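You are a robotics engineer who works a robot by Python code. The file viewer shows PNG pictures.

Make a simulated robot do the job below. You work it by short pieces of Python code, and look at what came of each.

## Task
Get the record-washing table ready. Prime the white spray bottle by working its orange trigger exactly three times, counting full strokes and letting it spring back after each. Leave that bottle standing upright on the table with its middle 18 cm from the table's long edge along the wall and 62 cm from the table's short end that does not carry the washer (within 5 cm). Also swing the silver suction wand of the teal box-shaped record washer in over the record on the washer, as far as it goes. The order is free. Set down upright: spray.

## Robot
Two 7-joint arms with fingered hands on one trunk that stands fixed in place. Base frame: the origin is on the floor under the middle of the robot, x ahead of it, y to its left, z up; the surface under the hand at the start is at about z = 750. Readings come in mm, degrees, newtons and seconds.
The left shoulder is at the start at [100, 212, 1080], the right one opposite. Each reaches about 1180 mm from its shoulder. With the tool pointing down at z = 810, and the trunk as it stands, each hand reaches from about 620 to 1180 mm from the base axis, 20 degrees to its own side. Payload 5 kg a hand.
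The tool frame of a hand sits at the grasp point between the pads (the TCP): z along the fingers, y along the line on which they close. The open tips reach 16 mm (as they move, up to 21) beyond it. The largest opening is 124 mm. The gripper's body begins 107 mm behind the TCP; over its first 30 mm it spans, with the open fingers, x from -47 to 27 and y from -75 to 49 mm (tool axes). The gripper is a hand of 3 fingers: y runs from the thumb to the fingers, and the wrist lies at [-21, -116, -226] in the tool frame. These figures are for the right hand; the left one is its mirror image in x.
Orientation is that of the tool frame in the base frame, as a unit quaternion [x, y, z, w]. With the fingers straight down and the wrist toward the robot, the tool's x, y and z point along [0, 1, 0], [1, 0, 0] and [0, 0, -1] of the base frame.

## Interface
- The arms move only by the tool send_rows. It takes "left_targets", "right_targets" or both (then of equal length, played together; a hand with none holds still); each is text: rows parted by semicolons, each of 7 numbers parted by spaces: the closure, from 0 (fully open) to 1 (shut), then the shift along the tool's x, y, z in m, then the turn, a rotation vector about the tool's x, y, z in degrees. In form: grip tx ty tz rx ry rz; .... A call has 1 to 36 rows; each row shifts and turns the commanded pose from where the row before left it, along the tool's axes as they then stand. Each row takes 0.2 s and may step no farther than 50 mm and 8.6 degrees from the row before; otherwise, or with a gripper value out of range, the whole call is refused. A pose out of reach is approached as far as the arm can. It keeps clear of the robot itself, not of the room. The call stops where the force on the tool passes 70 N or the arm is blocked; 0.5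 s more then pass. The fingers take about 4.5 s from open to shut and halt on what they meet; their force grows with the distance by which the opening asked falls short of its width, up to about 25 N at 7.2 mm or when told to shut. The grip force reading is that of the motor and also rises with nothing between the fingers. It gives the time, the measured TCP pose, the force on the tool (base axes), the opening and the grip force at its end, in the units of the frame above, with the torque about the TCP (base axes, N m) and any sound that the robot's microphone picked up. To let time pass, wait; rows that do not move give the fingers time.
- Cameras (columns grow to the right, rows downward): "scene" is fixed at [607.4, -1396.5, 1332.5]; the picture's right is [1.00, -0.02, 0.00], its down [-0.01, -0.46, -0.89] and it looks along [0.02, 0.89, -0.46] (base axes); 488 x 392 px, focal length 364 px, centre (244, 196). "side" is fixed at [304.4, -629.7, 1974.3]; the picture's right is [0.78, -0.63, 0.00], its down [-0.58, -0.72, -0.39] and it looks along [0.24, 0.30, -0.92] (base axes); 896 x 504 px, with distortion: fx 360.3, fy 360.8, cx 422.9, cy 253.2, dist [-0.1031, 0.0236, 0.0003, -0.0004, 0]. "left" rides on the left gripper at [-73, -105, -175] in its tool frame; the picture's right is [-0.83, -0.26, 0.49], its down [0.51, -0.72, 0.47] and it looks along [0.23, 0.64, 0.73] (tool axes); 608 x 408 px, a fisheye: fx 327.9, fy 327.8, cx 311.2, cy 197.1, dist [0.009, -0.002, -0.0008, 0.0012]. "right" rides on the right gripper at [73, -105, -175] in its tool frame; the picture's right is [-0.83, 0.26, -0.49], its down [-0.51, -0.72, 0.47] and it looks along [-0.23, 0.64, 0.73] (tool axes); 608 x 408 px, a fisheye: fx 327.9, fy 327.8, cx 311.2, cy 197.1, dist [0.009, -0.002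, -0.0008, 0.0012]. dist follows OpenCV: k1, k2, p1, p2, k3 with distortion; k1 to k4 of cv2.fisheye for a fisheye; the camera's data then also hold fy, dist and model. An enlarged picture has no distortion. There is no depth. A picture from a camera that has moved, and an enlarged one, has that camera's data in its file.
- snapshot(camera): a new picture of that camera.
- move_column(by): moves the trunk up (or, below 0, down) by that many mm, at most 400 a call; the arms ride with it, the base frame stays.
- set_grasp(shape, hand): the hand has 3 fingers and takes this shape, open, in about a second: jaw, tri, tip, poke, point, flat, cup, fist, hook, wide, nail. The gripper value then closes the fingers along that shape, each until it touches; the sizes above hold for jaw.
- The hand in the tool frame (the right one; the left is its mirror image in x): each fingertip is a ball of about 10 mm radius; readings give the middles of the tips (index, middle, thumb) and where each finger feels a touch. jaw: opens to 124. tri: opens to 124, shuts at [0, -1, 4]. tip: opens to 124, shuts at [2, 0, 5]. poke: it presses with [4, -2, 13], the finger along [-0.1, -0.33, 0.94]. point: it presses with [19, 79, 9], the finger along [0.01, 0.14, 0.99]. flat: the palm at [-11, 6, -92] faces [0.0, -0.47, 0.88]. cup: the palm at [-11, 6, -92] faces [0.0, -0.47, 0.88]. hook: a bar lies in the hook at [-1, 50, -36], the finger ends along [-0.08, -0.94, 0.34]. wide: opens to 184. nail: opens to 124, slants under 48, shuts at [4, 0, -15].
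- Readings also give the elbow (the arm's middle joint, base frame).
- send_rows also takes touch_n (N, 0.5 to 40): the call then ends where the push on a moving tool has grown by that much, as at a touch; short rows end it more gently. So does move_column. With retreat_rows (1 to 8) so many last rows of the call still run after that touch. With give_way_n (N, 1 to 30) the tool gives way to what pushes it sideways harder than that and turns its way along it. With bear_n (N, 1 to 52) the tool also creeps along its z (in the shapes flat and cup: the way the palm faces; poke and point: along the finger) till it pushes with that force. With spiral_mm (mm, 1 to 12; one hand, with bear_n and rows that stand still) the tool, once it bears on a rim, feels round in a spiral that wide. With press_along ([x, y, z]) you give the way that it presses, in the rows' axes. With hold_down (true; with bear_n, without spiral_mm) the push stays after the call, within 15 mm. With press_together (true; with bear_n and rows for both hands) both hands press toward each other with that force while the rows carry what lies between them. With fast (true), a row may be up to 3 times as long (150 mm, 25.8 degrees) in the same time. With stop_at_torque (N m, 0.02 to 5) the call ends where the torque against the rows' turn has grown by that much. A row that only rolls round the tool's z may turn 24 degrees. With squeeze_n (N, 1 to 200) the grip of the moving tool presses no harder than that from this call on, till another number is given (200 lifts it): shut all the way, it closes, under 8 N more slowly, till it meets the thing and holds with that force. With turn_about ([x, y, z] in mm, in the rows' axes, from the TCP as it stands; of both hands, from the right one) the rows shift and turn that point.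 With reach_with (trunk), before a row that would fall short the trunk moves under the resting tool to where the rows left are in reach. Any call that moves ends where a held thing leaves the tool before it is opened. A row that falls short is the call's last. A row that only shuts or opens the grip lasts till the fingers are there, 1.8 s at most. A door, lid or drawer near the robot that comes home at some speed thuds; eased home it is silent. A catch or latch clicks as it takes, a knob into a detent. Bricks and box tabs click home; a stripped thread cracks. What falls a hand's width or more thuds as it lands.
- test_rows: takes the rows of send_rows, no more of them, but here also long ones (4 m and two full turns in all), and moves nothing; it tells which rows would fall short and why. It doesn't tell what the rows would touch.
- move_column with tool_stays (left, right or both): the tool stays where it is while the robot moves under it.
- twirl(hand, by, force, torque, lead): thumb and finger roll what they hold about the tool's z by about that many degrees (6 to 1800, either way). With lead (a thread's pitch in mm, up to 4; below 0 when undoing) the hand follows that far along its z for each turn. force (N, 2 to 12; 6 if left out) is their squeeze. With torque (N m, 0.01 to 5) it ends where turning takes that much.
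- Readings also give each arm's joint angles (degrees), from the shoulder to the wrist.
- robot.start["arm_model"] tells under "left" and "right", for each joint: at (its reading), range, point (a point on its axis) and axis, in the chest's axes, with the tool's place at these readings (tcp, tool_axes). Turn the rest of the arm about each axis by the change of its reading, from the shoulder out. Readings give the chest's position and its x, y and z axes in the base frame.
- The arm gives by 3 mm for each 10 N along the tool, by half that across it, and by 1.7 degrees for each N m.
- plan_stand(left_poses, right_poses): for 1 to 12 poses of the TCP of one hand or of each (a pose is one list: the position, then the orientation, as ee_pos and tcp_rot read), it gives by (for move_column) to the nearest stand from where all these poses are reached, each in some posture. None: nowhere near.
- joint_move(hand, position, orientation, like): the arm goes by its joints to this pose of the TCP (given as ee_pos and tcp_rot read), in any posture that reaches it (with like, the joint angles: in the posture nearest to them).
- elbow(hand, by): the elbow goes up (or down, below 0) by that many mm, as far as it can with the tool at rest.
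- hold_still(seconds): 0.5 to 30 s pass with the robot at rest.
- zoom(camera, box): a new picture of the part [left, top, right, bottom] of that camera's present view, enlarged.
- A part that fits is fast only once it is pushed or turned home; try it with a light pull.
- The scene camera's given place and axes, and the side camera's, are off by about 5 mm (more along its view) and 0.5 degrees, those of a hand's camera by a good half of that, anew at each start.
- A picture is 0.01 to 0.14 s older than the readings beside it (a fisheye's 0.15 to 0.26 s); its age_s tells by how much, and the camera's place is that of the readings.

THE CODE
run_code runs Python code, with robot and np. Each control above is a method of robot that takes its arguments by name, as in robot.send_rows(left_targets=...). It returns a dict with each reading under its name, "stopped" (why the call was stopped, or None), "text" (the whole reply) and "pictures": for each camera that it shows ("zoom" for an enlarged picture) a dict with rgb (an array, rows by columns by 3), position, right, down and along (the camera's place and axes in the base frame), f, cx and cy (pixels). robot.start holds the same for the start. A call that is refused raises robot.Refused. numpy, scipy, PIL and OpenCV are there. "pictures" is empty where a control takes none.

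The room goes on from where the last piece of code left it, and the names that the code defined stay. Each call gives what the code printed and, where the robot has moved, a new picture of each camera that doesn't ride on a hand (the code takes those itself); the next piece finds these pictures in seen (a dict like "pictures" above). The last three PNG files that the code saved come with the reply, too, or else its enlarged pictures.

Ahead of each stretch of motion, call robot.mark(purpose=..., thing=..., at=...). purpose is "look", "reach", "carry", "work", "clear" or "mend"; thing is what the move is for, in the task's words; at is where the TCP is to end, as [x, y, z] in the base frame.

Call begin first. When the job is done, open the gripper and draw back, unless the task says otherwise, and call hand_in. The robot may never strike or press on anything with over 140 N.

Request:
begin()

```text
The code runs in /workdir/runs/start0.
time_s: 0.0
left_ee_pos: [749.3, 144.2, 1140.8]
left_tcp_rot: [0.707, 0.708, 0.0, 0.0]
left_force: [0.0, 0.3, 0.9]
left_moment: [0.01, -0.02, 0.01]
left_opening: 123.7
left_grip_force: 0.1
left_shape: jaw
left_fingertips: [[-8.6, 71.9, 3.6], [15.9, 71.1, 5.1], [-0.9, -71.5, 2.3]]
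left_joint angles: [119.8, 34.2, -42.4, 106.7, 58.8, -115.2, 50.3]
left_elbow: [507.9, 459.7, 1059.4]
right_ee_pos: [515.9, -404.0, 1182.9]
right_tcp_rot: [0.707, 0.707, 0.0, 0.0]
right_force: [-0.3, 0.6, 0.4]
right_moment: [0.06, 0.0, -0.01]
right_opening: 123.7
right_grip_force: 0.0
right_shape: jaw
right_fingertips: [[9.1, 70.5, 4.3], [-15.4, 72.8, 4.8], [0.6, -72.1, 1.5]]
right_joint angles: [57.2, 105.3, 19.0, 124.4, -76.7, 83.6, -141.7]
right_elbow: [82.2, -670.6, 1220.0]
trunk travel left (down, up): [-269.0, 295.0]
chest position: [84.8, -1.1, 1091.5]
chest axes: [[0.8043, 0.0, -0.5942], [0.0, 1.0, 0.0], [0.5942, 0.0, 0.8043]]
at 0 s; pictures: scene, side
```

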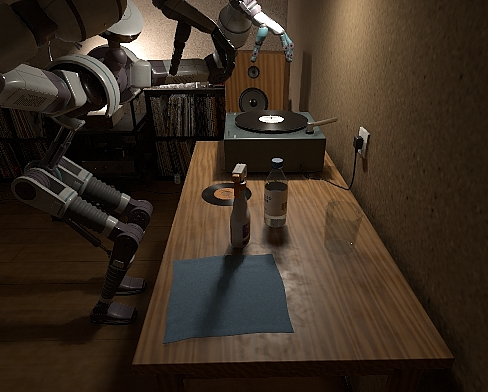

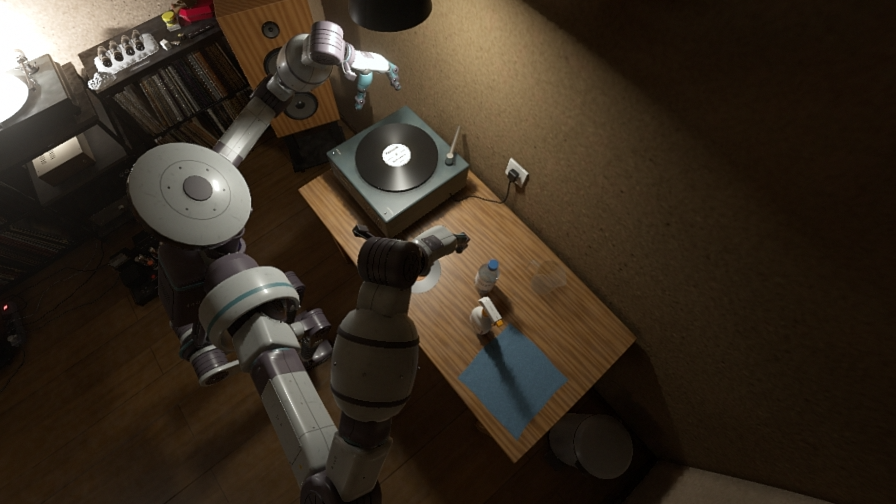

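```python
from PIL import Image
print(robot.start.keys())
print(robot.start['arm_model'])
for k,p in robot.start['pictures'].items():
    print(k,{a:b for a,b in p.items() if a!='rgb'})
Z={}
Z['a']=robot.zoom(camera='scene',box=[200,150,310,260])['pictures']['zoom']
Z['b']=robot.zoom(camera='side',box=[440,240,590,360])['pictures']['zoom']
Z['c']=robot.zoom(camera='side',box=[320,90,490,240])['pictures']['zoom']
for k,p in Z.items():
    print(k,p['rgb'].shape,{a:b for a,b in p.items() if a!='rgb'})
    Image.fromarray(p['rgb']).save(k+'.png')
```

```text
dict_keys(['stopped', 'text', 'time_s', 'left_ee_pos', 'left_tcp_rot', 'left_force', 'left_moment', 'left_opening', 'left_grip_force', 'left_shape', 'left_fingertips', 'left_joint angles', 'left_elbow', 'right_ee_pos', 'right_tcp_rot', 'right_force', 'right_moment', 'right_opening', 'right_grip_force', 'right_shape', 'right_fingertips', 'right_joint angles', 'right_elbow', 'trunk travel left (down, up)', 'chest position', 'chest axes', 'pictures', 'arm_model'])
{'left': {'at': [119.81, 34.16, -42.43, 106.69, 58.83, -115.17, 50.28], 'range': [[-66.0, 170.0], [-23.0, 147.0], [-147.0, 147.0], [2.0, 144.0], [-164.0, 164.0], [-115.0, 115.0], [-172.0, 172.0]], 'point': [[20.0, 127.9, 0.0], [20.0, 211.7, 0.0], [123.0, 292.3, 59.0], [362.1, 460.3, 226.6], [352.1, 375.5, 344.7], [279.2, 166.5, 547.7], [331.9, 166.5, 532.0]], 'axis': [[0.0, -1.0, 0.0], [-0.4971, 0.0, 0.8677], [-0.718, -0.5615, -0.4114], [0.695, -0.6107, -0.3794], [0.2428, 0.696, -0.6757], [-0.2193, -0.6392, -0.7371], [-0.9585, 0.0001, 0.2851]], 'slides': [False, False, False, False, False, False, False], 'tcp': [506.3, 145.1, 435.0], 'tool_axes': [[0.0, 1.0, -0.0002], [0.8045, 0.0001, 0.5939], [0.5939, -0.0002, -0.8045]]}, 'right': {'at': [57.22, 105.25, 19.03,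 124.44, -76.66, 83.58, -141.67], 'range': [[-66.0, 170.0], [-23.0, 147.0], [-147.0, 147.0], [2.0, 144.0], [-164.0, 164.0], [-115.0, 115.0], [-172.0, 172.0]], 'point': [[20.0, -128.0, 0.0], [20.0, -211.7, 0.0], [-11.7, -350.2, 20.4], [-76.9, -670.2, 102.8], [-31.9, -610.0, 227.7], [66.9, -424.9, 442.5], [119.6, -424.9, 426.9]], 'axis': [[0.0, -1.0, 0.0], [-0.5414, 0.0, -0.8408], [-0.2212, -0.9648, 0.1424], [-0.9433, 0.2487, 0.2197], [0.3291, 0.6163, 0.7154], [-0.1764, 0.7844, -0.5946], [0.9587, -0.0001, -0.2845]], 'slides': [False, False, False, False, False, False, False], 'tcp': [294.0, -403.6, 330.0], 'tool_axes': [[0.0001, 1.0, -0.0001], [0.8042, 0.0, 0.5944], [0.5944, -0.0001, -0.8042]]}}
scene {'position': array([  607.4, -1396.5,  1332.5]), 'right': array([ 0.9998, -0.0184,  0.    ]), 'down': array([-0.0084, -0.4565, -0.8897]), 'along': array([ 0.0164,  0.8895, -0.4566]), 'f': 364.3, 'cx': 244.0, 'cy': 196.0, 'age_s': 0.091}
right {'position': array([ 410.5, -330.3, 1358.1]), 'right': array([ 0.2623, -0.83  ,  0.4923]), 'down': array([-0.7213, -0.5075, -0.4713]), 'along': array([ 0.641 , -0.2315, -0.7317]), 'f': 327.9, 'cx': 311.2, 'cy': 197.1, 'fy': 327.8, 'dist': array([ 0.009 , -0.002 , -0.0008,  0.0012]), 'model': 'fisheye', 'age_s': 0.245}
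left {'position': array([ 644.1,   71.3, 1317.5]), 'right': array([-0.2623, -0.83  , -0.4921]), 'down': array([-0.7229,  0.5069, -0.4696]), 'along': array([ 0.6393,  0.2325, -0.733 ]), 'f': 327.9, 'cx': 311.2, 'cy': 197.1, 'fy': 327.8, 'dist': array([ 0.009 , -0.002 , -0.0008,  0.0012]), 'model': 'fisheye', 'age_s': 0.175}
side {'position': array([ 304.4, -629.7, 1974.3]), 'right': array([ 0.7761, -0.6306,  0.    ]), 'down': array([-0.5818, -0.716 , -0.3859]), 'along': array([ 0.2434,  0.2995, -0.9225]), 'f': 360.3, 'cx': 422.9, 'cy': 253.2, 'fy': 360.8, 'dist': array([-0.1031,  0.0236,  0.0003, -0.0004,  0.    ]), 'model': 'radial', 'age_s': 0.047}
a (392, 488, 3) {'position': array([  607.4, -1396.5,  1332.5]), 'right': array([ 0.9998, -0.0184,  0.    ]), 'down': array([-0.0084, -0.4565, -0.8897]), 'along': array([ 0.0164,  0.8895, -0.4566]), 'f': 1298.2, 'cx': 204.8, 'cy': 163.9, 'age_s': 0.091}
b (506, 896, 3) {'position': array([ 304.4, -629.7, 1974.3]), 'right': array([ 0.7761, -0.6306,  0.    ]), 'down': array([-0.5818, -0.716 , -0.3859]), 'along': array([ 0.2434,  0.2995, -0.9225]), 'f': 1474.4, 'cx': 60.0, 'cy': 55.2, 'age_s': 0.047}
c (506, 896, 3) {'position': array([ 304.4, -629.7, 1974.3]), 'right': array([ 0.7761, -0.6306,  0.    ]), 'down': array([-0.5818, -0.716 , -0.3859]), 'along': array([ 0.2434,  0.2995, -0.9225]), 'f': 1177.5, 'cx': 508.5, 'cy': 548.7, 'age_s': 0.047}
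at 0 s; pictures: a.png, b.png, c.png
```

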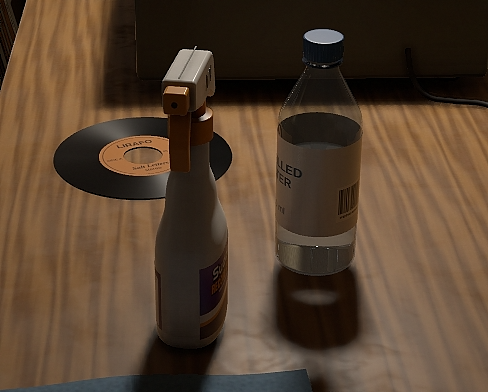

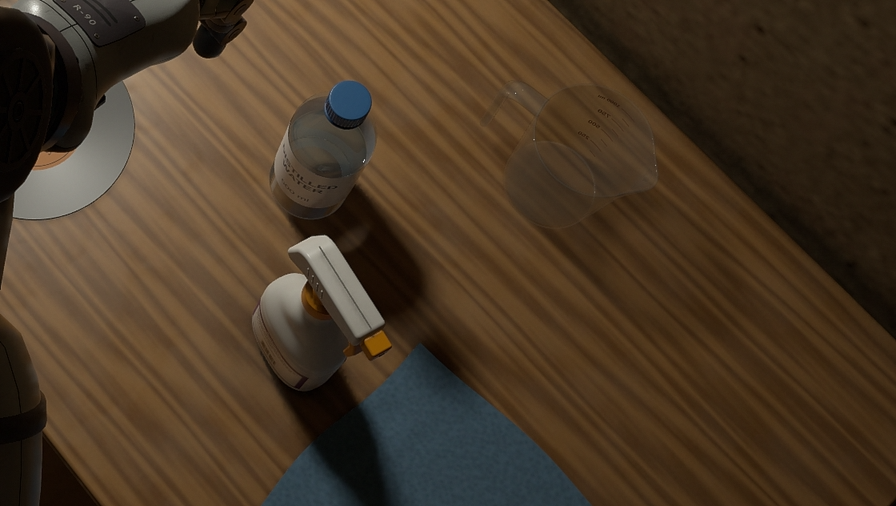

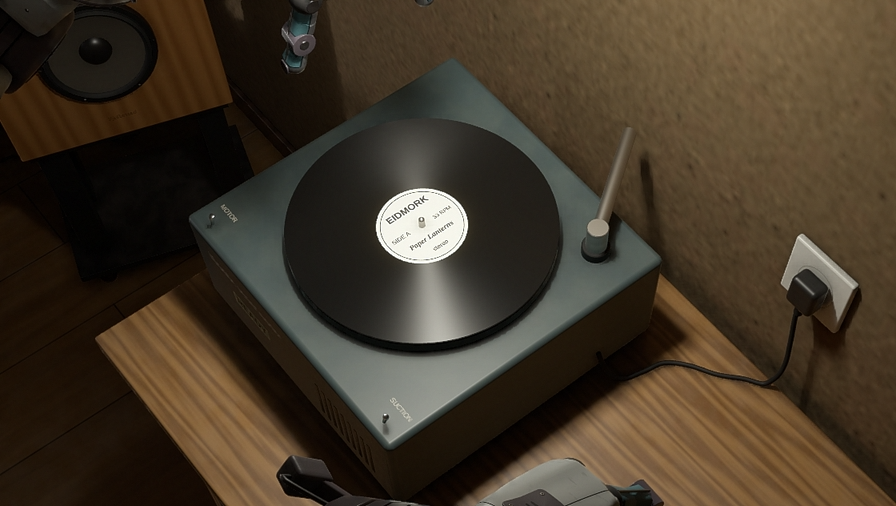

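```python
import cv2
def save(p,name,s=1,gamma=1.0):
    im=p['rgb'] if isinstance(p,dict) else p
    if gamma!=1.0:
        im=(255*(im/255.)**gamma).astype(np.uint8)
    if s!=1: im=cv2.resize(im,None,fx=s,fy=s,interpolation=cv2.INTER_CUBIC)
    Image.fromarray(im).save(name+'.png')
S=robot.start['pictures']
save(S['left'],'l',2,0.7);save(S['right'],'r',2,0.7)
Z['d']=robot.zoom(camera='scene',box=[215,85,365,205])['pictures']['zoom']
save(Z['d'],'d',2,0.7)
```

```text
at 0 s; pictures: l.png, r.png, d.png
```

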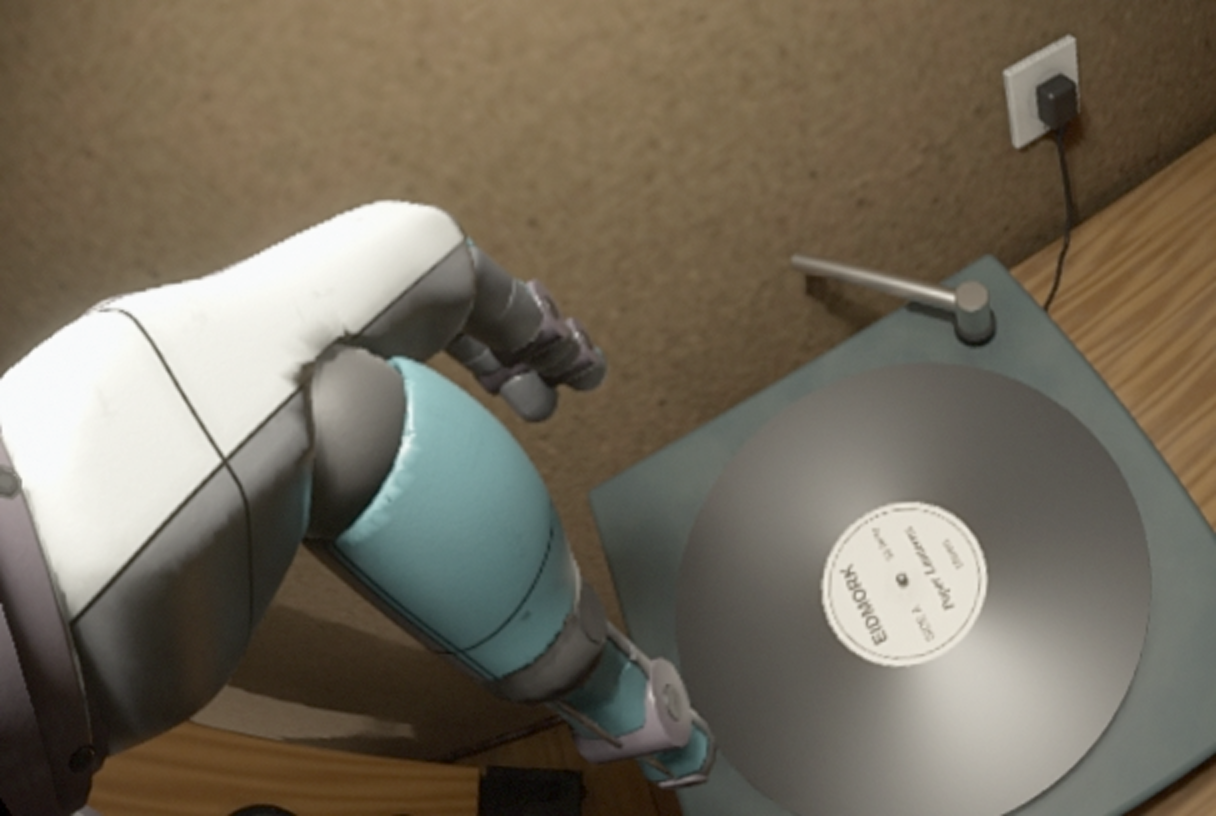

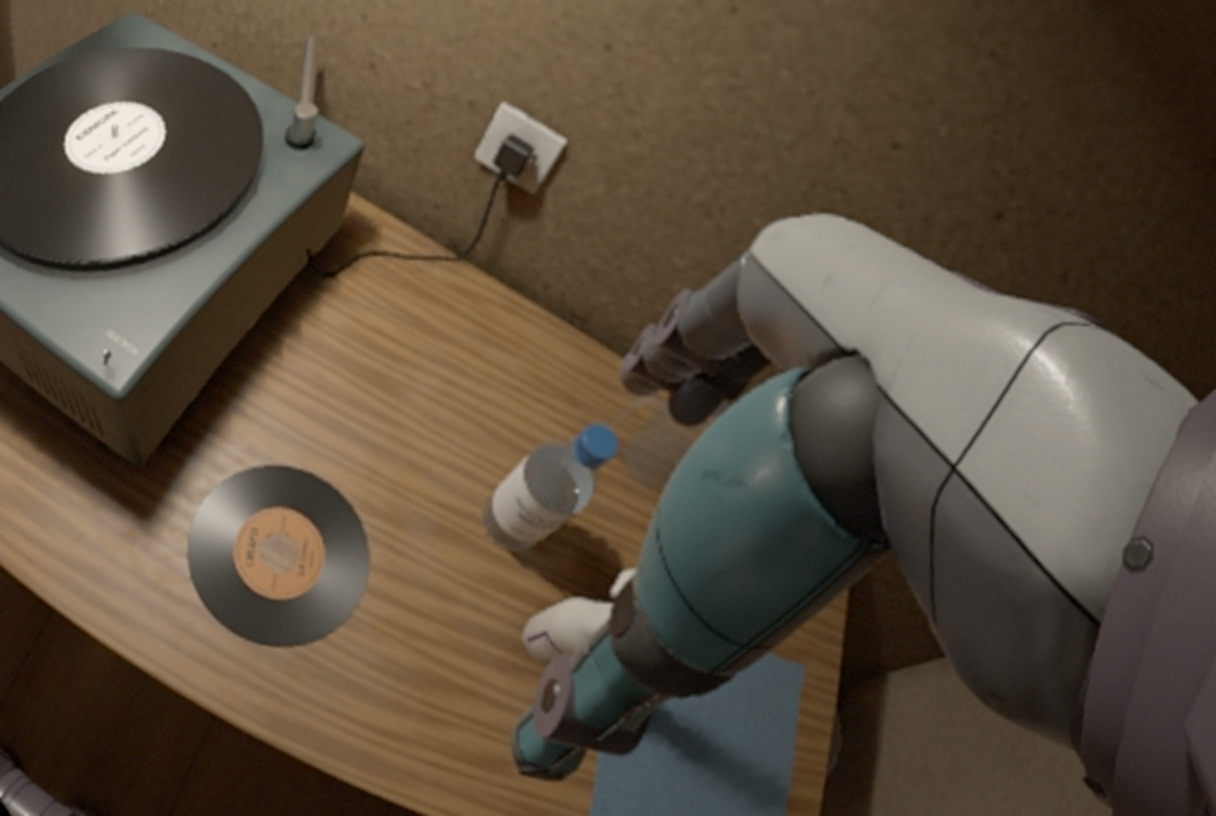

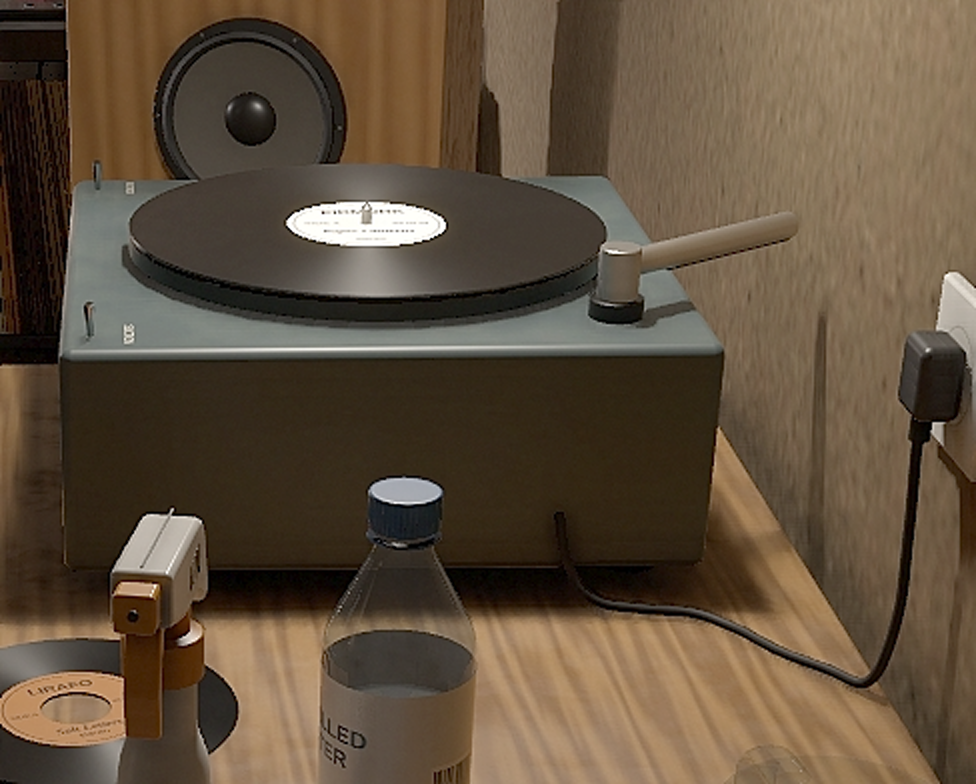

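```python
from scipy.spatial.transform import Rotation as Rot
np.set_printoptions(precision=1,suppress=True)
def ray(p,u,v):
    fx=p['f'];fy=p.get('fy',fx)
    K=np.array([[fx,0,p['cx']],[0,fy,p['cy']],[0,0,1.]])
    if p.get('model')=='fisheye':
        x,y=cv2.fisheye.undistortPoints(np.array([[[u,v]]],float),K,np.array(p['dist'],float))[0,0]
    elif p.get('model')=='radial':
        x,y=cv2.undistortPointsIter(np.array([[[u,v]]],float),K,np.array(p['dist'],float),None,None,(3,100,1e-9))[0,0]
    else: x,y=(u-p['cx'])/fx,(v-p['cy'])/fy
    d=x*p['right']+y*p['down']+p['along']
    return np.array(p['position'],float),d/np.linalg.norm(d)
def proj(p,P):
    P=np.atleast_2d(P).astype(float)-p['position']
    c=np.stack([P@p['right'],P@p['down'],P@p['along']],1)
    fx=p['f'];fy=p.get('fy',fx)
    K=np.array([[fx,0,p['cx']],[0,fy,p['cy']],[0,0,1.]])
    if p.get('model')=='fisheye':
        return cv2.fisheye.projectPoints(c[None],np.zeros(3),np.zeros(3),K,np.array(p['dist'],float))[0][0]
    d=np.array(p['dist'],float) if p.get('model')=='radial' else None
    return cv2.projectPoints(c,np.zeros(3),np.zeros(3),K,d)[0][:,0]
def onz(p,u,v,z):
    o,d=ray(p,u,v);return o+d*(z-o[2])/d[2]
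def tri(*obs):
    A=np.zeros((3,3));b=np.zeros(3);rs=[ray(*o) for o in obs]
    for o,d in rs:
        M=np.eye(3)-np.outer(d,d);A+=M;b+=M@o
    X=np.linalg.solve(A,b)
    return X,[round(float(np.linalg.norm(np.cross(X-o,d))),1) for o,d in rs]
print('table near-robot corner',tri((S['scene'],133,364),(S['side'],514.5,461)))
print('table wall corner',tri((S['scene'],453.5,358),(S['side'],636,340)))
print('table far corner',tri((S['scene'],196,141.5),(S['side'],298.5,189)))
print('wand tip',tri((Z['d'],792/2,222/2),(Z['c'],629,130),(S['left'],795/2,261/2),(S['right'],311/2,38/2)))
print('post top',tri((Z['d'],621/2,247/2),(Z['c'],598,228),(S['left'],971/2,296/2),(S['right'],306/2,110/2)))
print('spindle top',tri((Z['d'],367/2,202/2),(Z['c'],421.5,219),(S['left'],902/2,578/2),(S['right'],116/2,126/2)))
print('corner',tri((Z['d'],722/2,351/2),(Z['c'],661,261),(S['left'],991/2,256/2),(S['right'],363/2,143/2)))
Z['e']=robot.zoom(camera='scene',box=[205,152,281,213])['pictures']['zoom']
Z['f']=robot.zoom(camera='side',box=[420,272,560,352])['pictures']['zoom']
Z['g']=robot.zoom(camera='scene',box=[205,198,281,259])['pictures']['zoom']
save(Z['e'],'e',2,0.6);save(Z['f'],'f',1.5,0.6);save(Z['g'],'g',2,0.6)
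```

```text
table near-robot corner (array([ 411.7, -942.4,  756.6]), [1.8, 1.8])
table wall corner (array([ 991.9, -949.6,  767.4]), [4.3, 4.3])
table far corner (array([409.9, 291. , 764.9]), [3.1, 3.1])
wand tip (array([999.6,  19.9, 938.3]), [7.0, 5.2, 1.5, 8.4])
post top (array([879.7, -65. , 947.7]), [6.7, 5.1, 2.4, 8.2])
spindle top (array([744.9,  67.7, 939.5]), [6.7, 4.1, 3.9, 7.8])
corner (array([ 930.4, -116.3,  902.2]), [6.7, 5.9, 1.5, 8.2])
at 0 s; pictures: e.png, f.png, g.png
```

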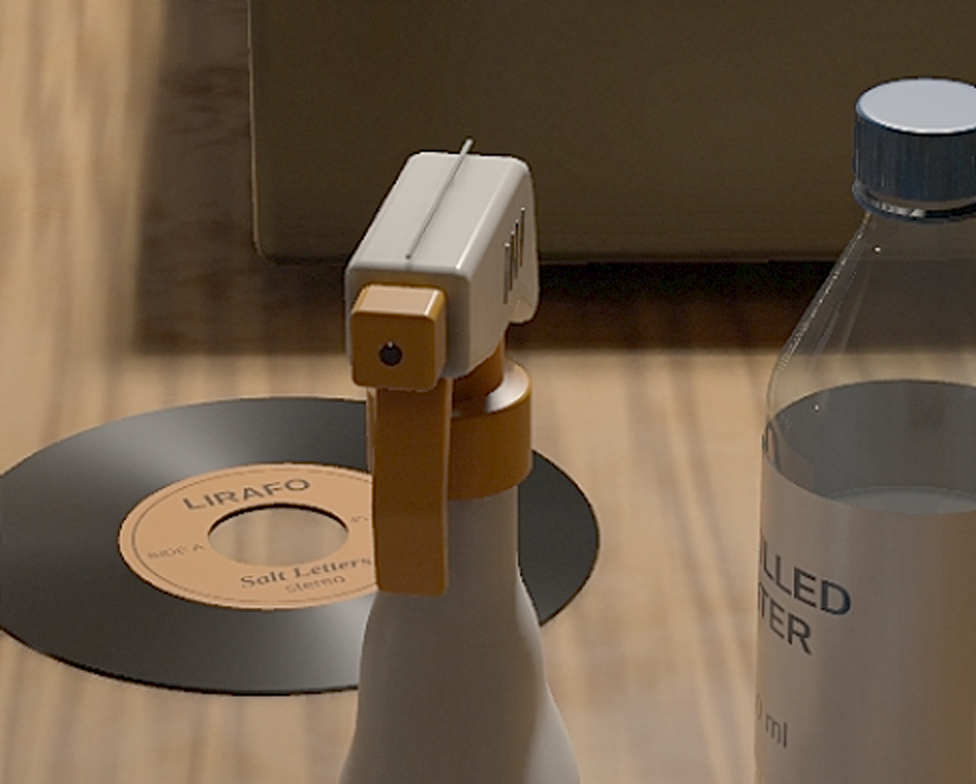

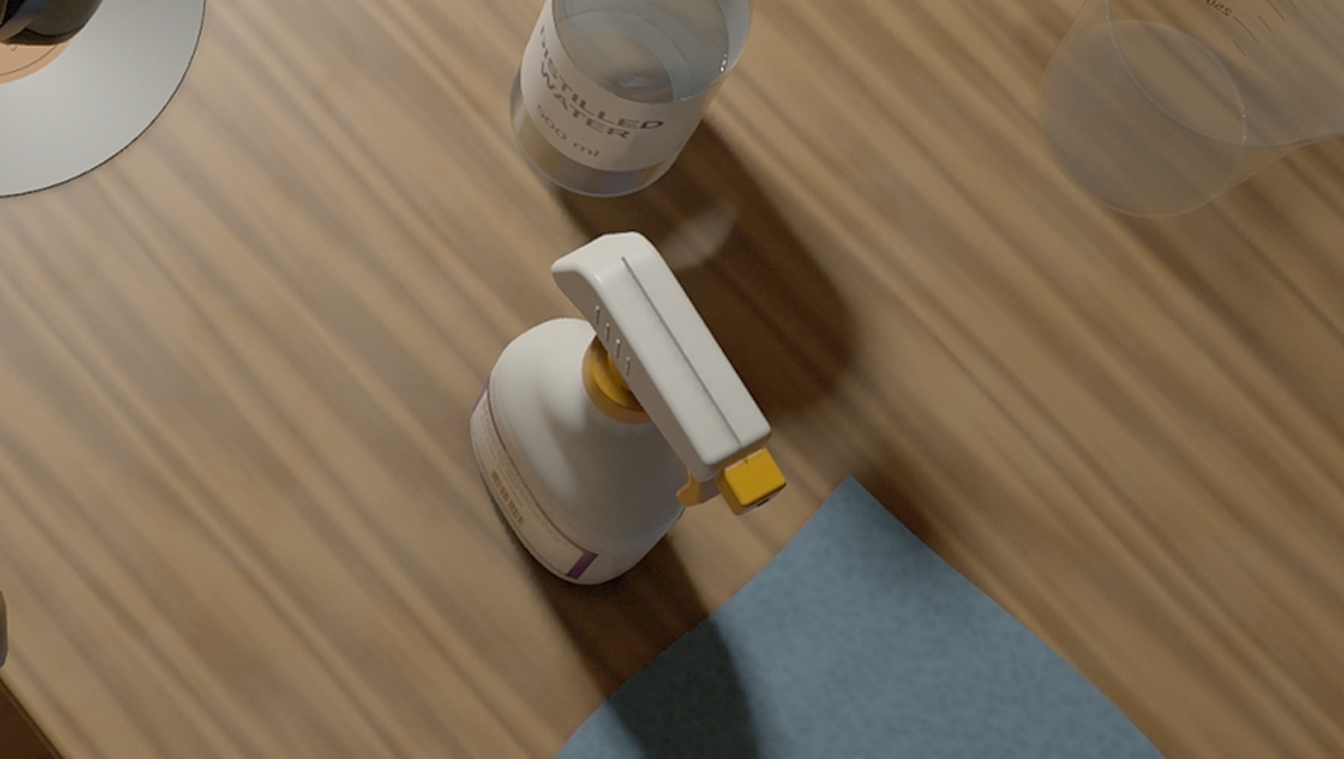

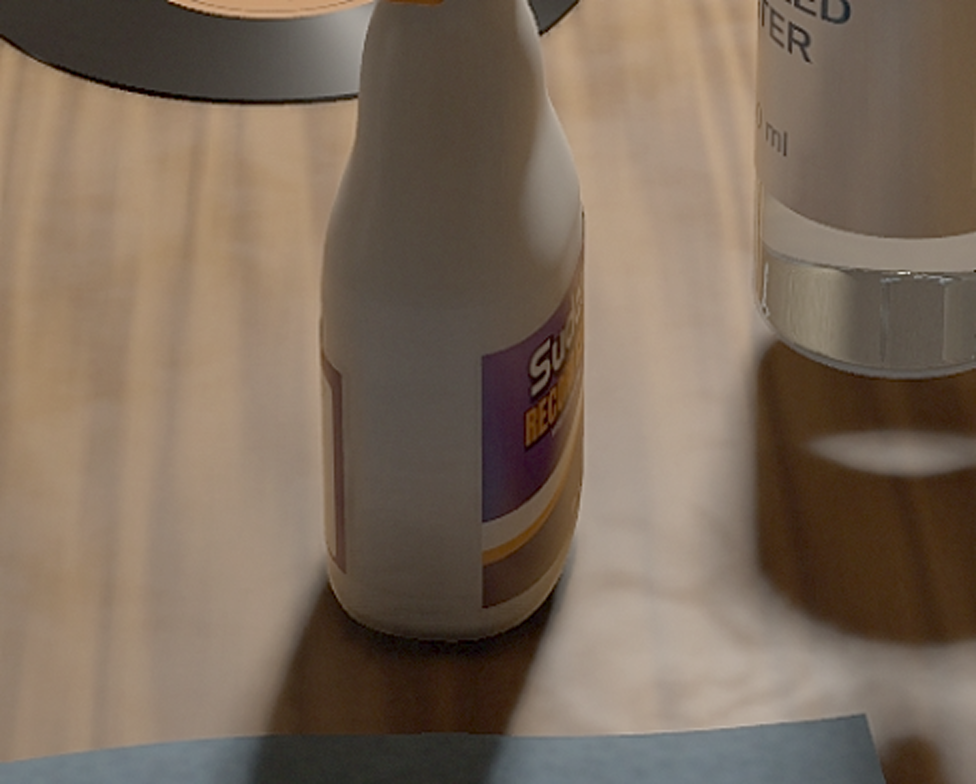

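```python
Z['h']=robot.zoom(camera='scene',box=[120,235,316,392])['pictures']['zoom']
Z['i']=robot.zoom(camera='side',box=[400,310,680,470])['pictures']['zoom']
Z['j']=robot.zoom(camera='scene',box=[292,235,488,392])['pictures']['zoom']
save(Z['h'],'h',2,0.6);save(Z['i'],'i',1.5,0.6);save(Z['j'],'j',2,0.6)
```

```text
at 0 s; pictures: h.png, i.png, j.png
```

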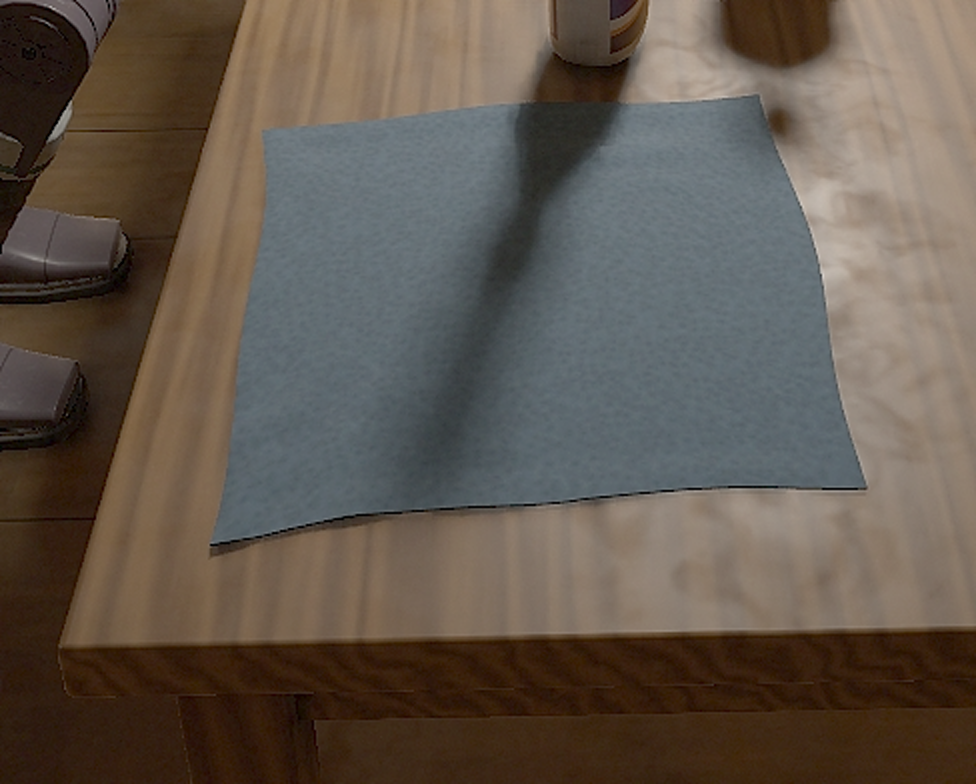

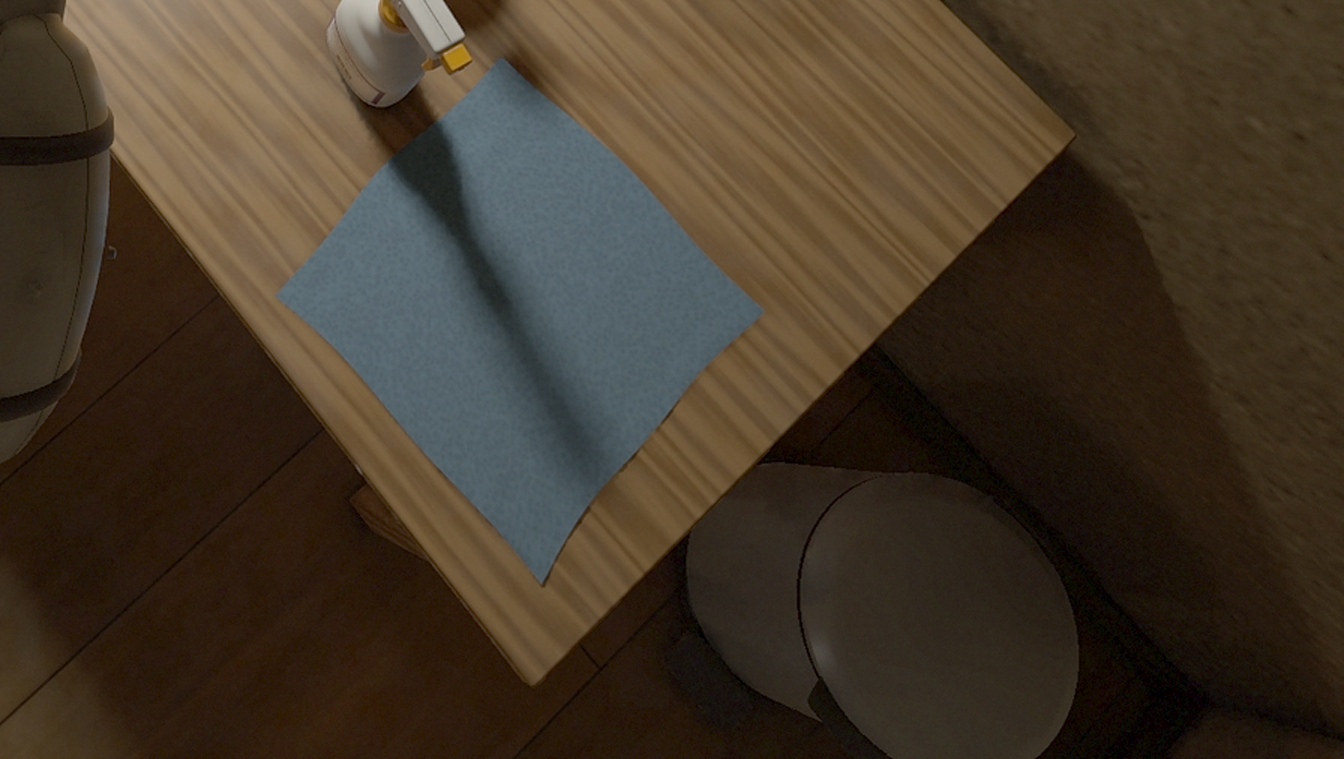

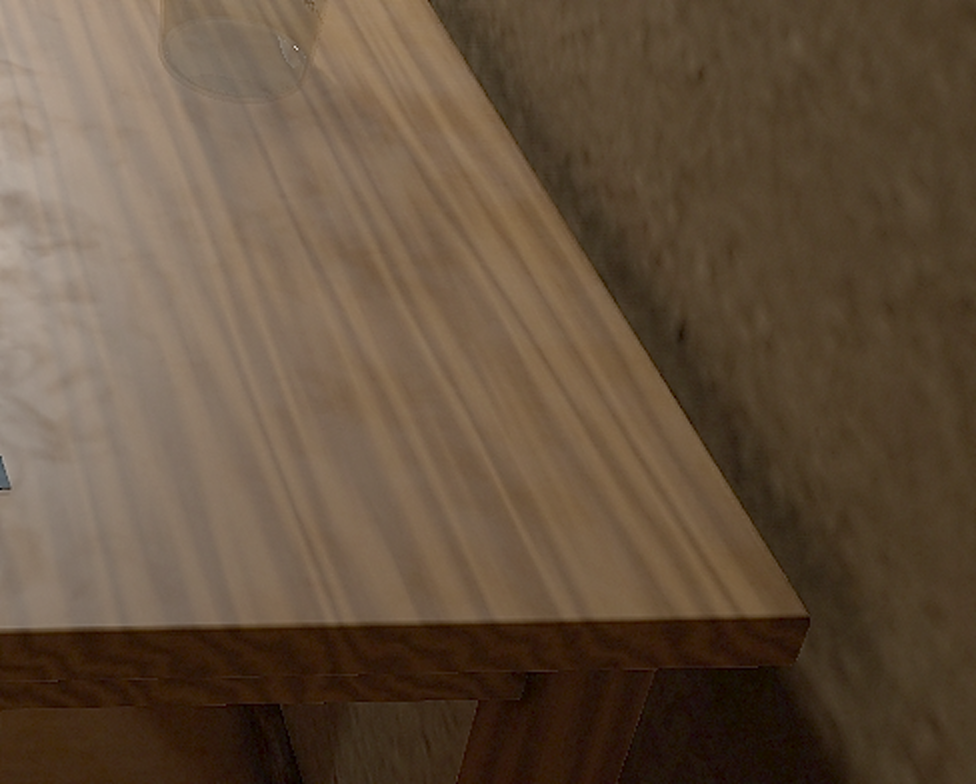

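```python
Z['k']=robot.zoom(camera='left',box=[370,5,608,185])['pictures']['zoom']
Z['m']=robot.zoom(camera='right',box=[20,0,320,235])['pictures']['zoom']
Z['n']=robot.zoom(camera='right',box=[80,190,430,408])['pictures']['zoom']
for k in 'kmn':
    save(Z[k],k,2,0.7);print(Z[k]['rgb'].shape,{a:b for a,b in Z[k].items() if a!='rgb'})
```

```text
(608, 608, 3) {'position': array([ 644.1,   71.3, 1317.5]), 'right': array([-0.3, -0.8, -0.5]), 'down': array([-0.7,  0.5, -0.5]), 'along': array([ 0.6,  0.2, -0.7]), 'f': 450.6, 'cx': -81.9, 'cy': 535.6, 'age_s': 0.175}
(608, 608, 3) {'position': array([ 410.5, -330.3, 1358.1]), 'right': array([ 0.3, -0.8,  0.5]), 'down': array([-0.7, -0.5, -0.5]), 'along': array([ 0.6, -0.2, -0.7]), 'f': 400.0, 'cx': 595.7, 'cy': 473.7, 'age_s': 0.245}
(608, 608, 3) {'position': array([ 410.5, -330.3, 1358.1]), 'right': array([ 0.3, -0.8,  0.5]), 'down': array([-0.7, -0.5, -0.5]), 'along': array([ 0.6, -0.2, -0.7]), 'f': 412.9, 'cx': 424.7, 'cy': 115.4, 'age_s': 0.245}
at 0 s; pictures: k.png, m.png, n.png
```

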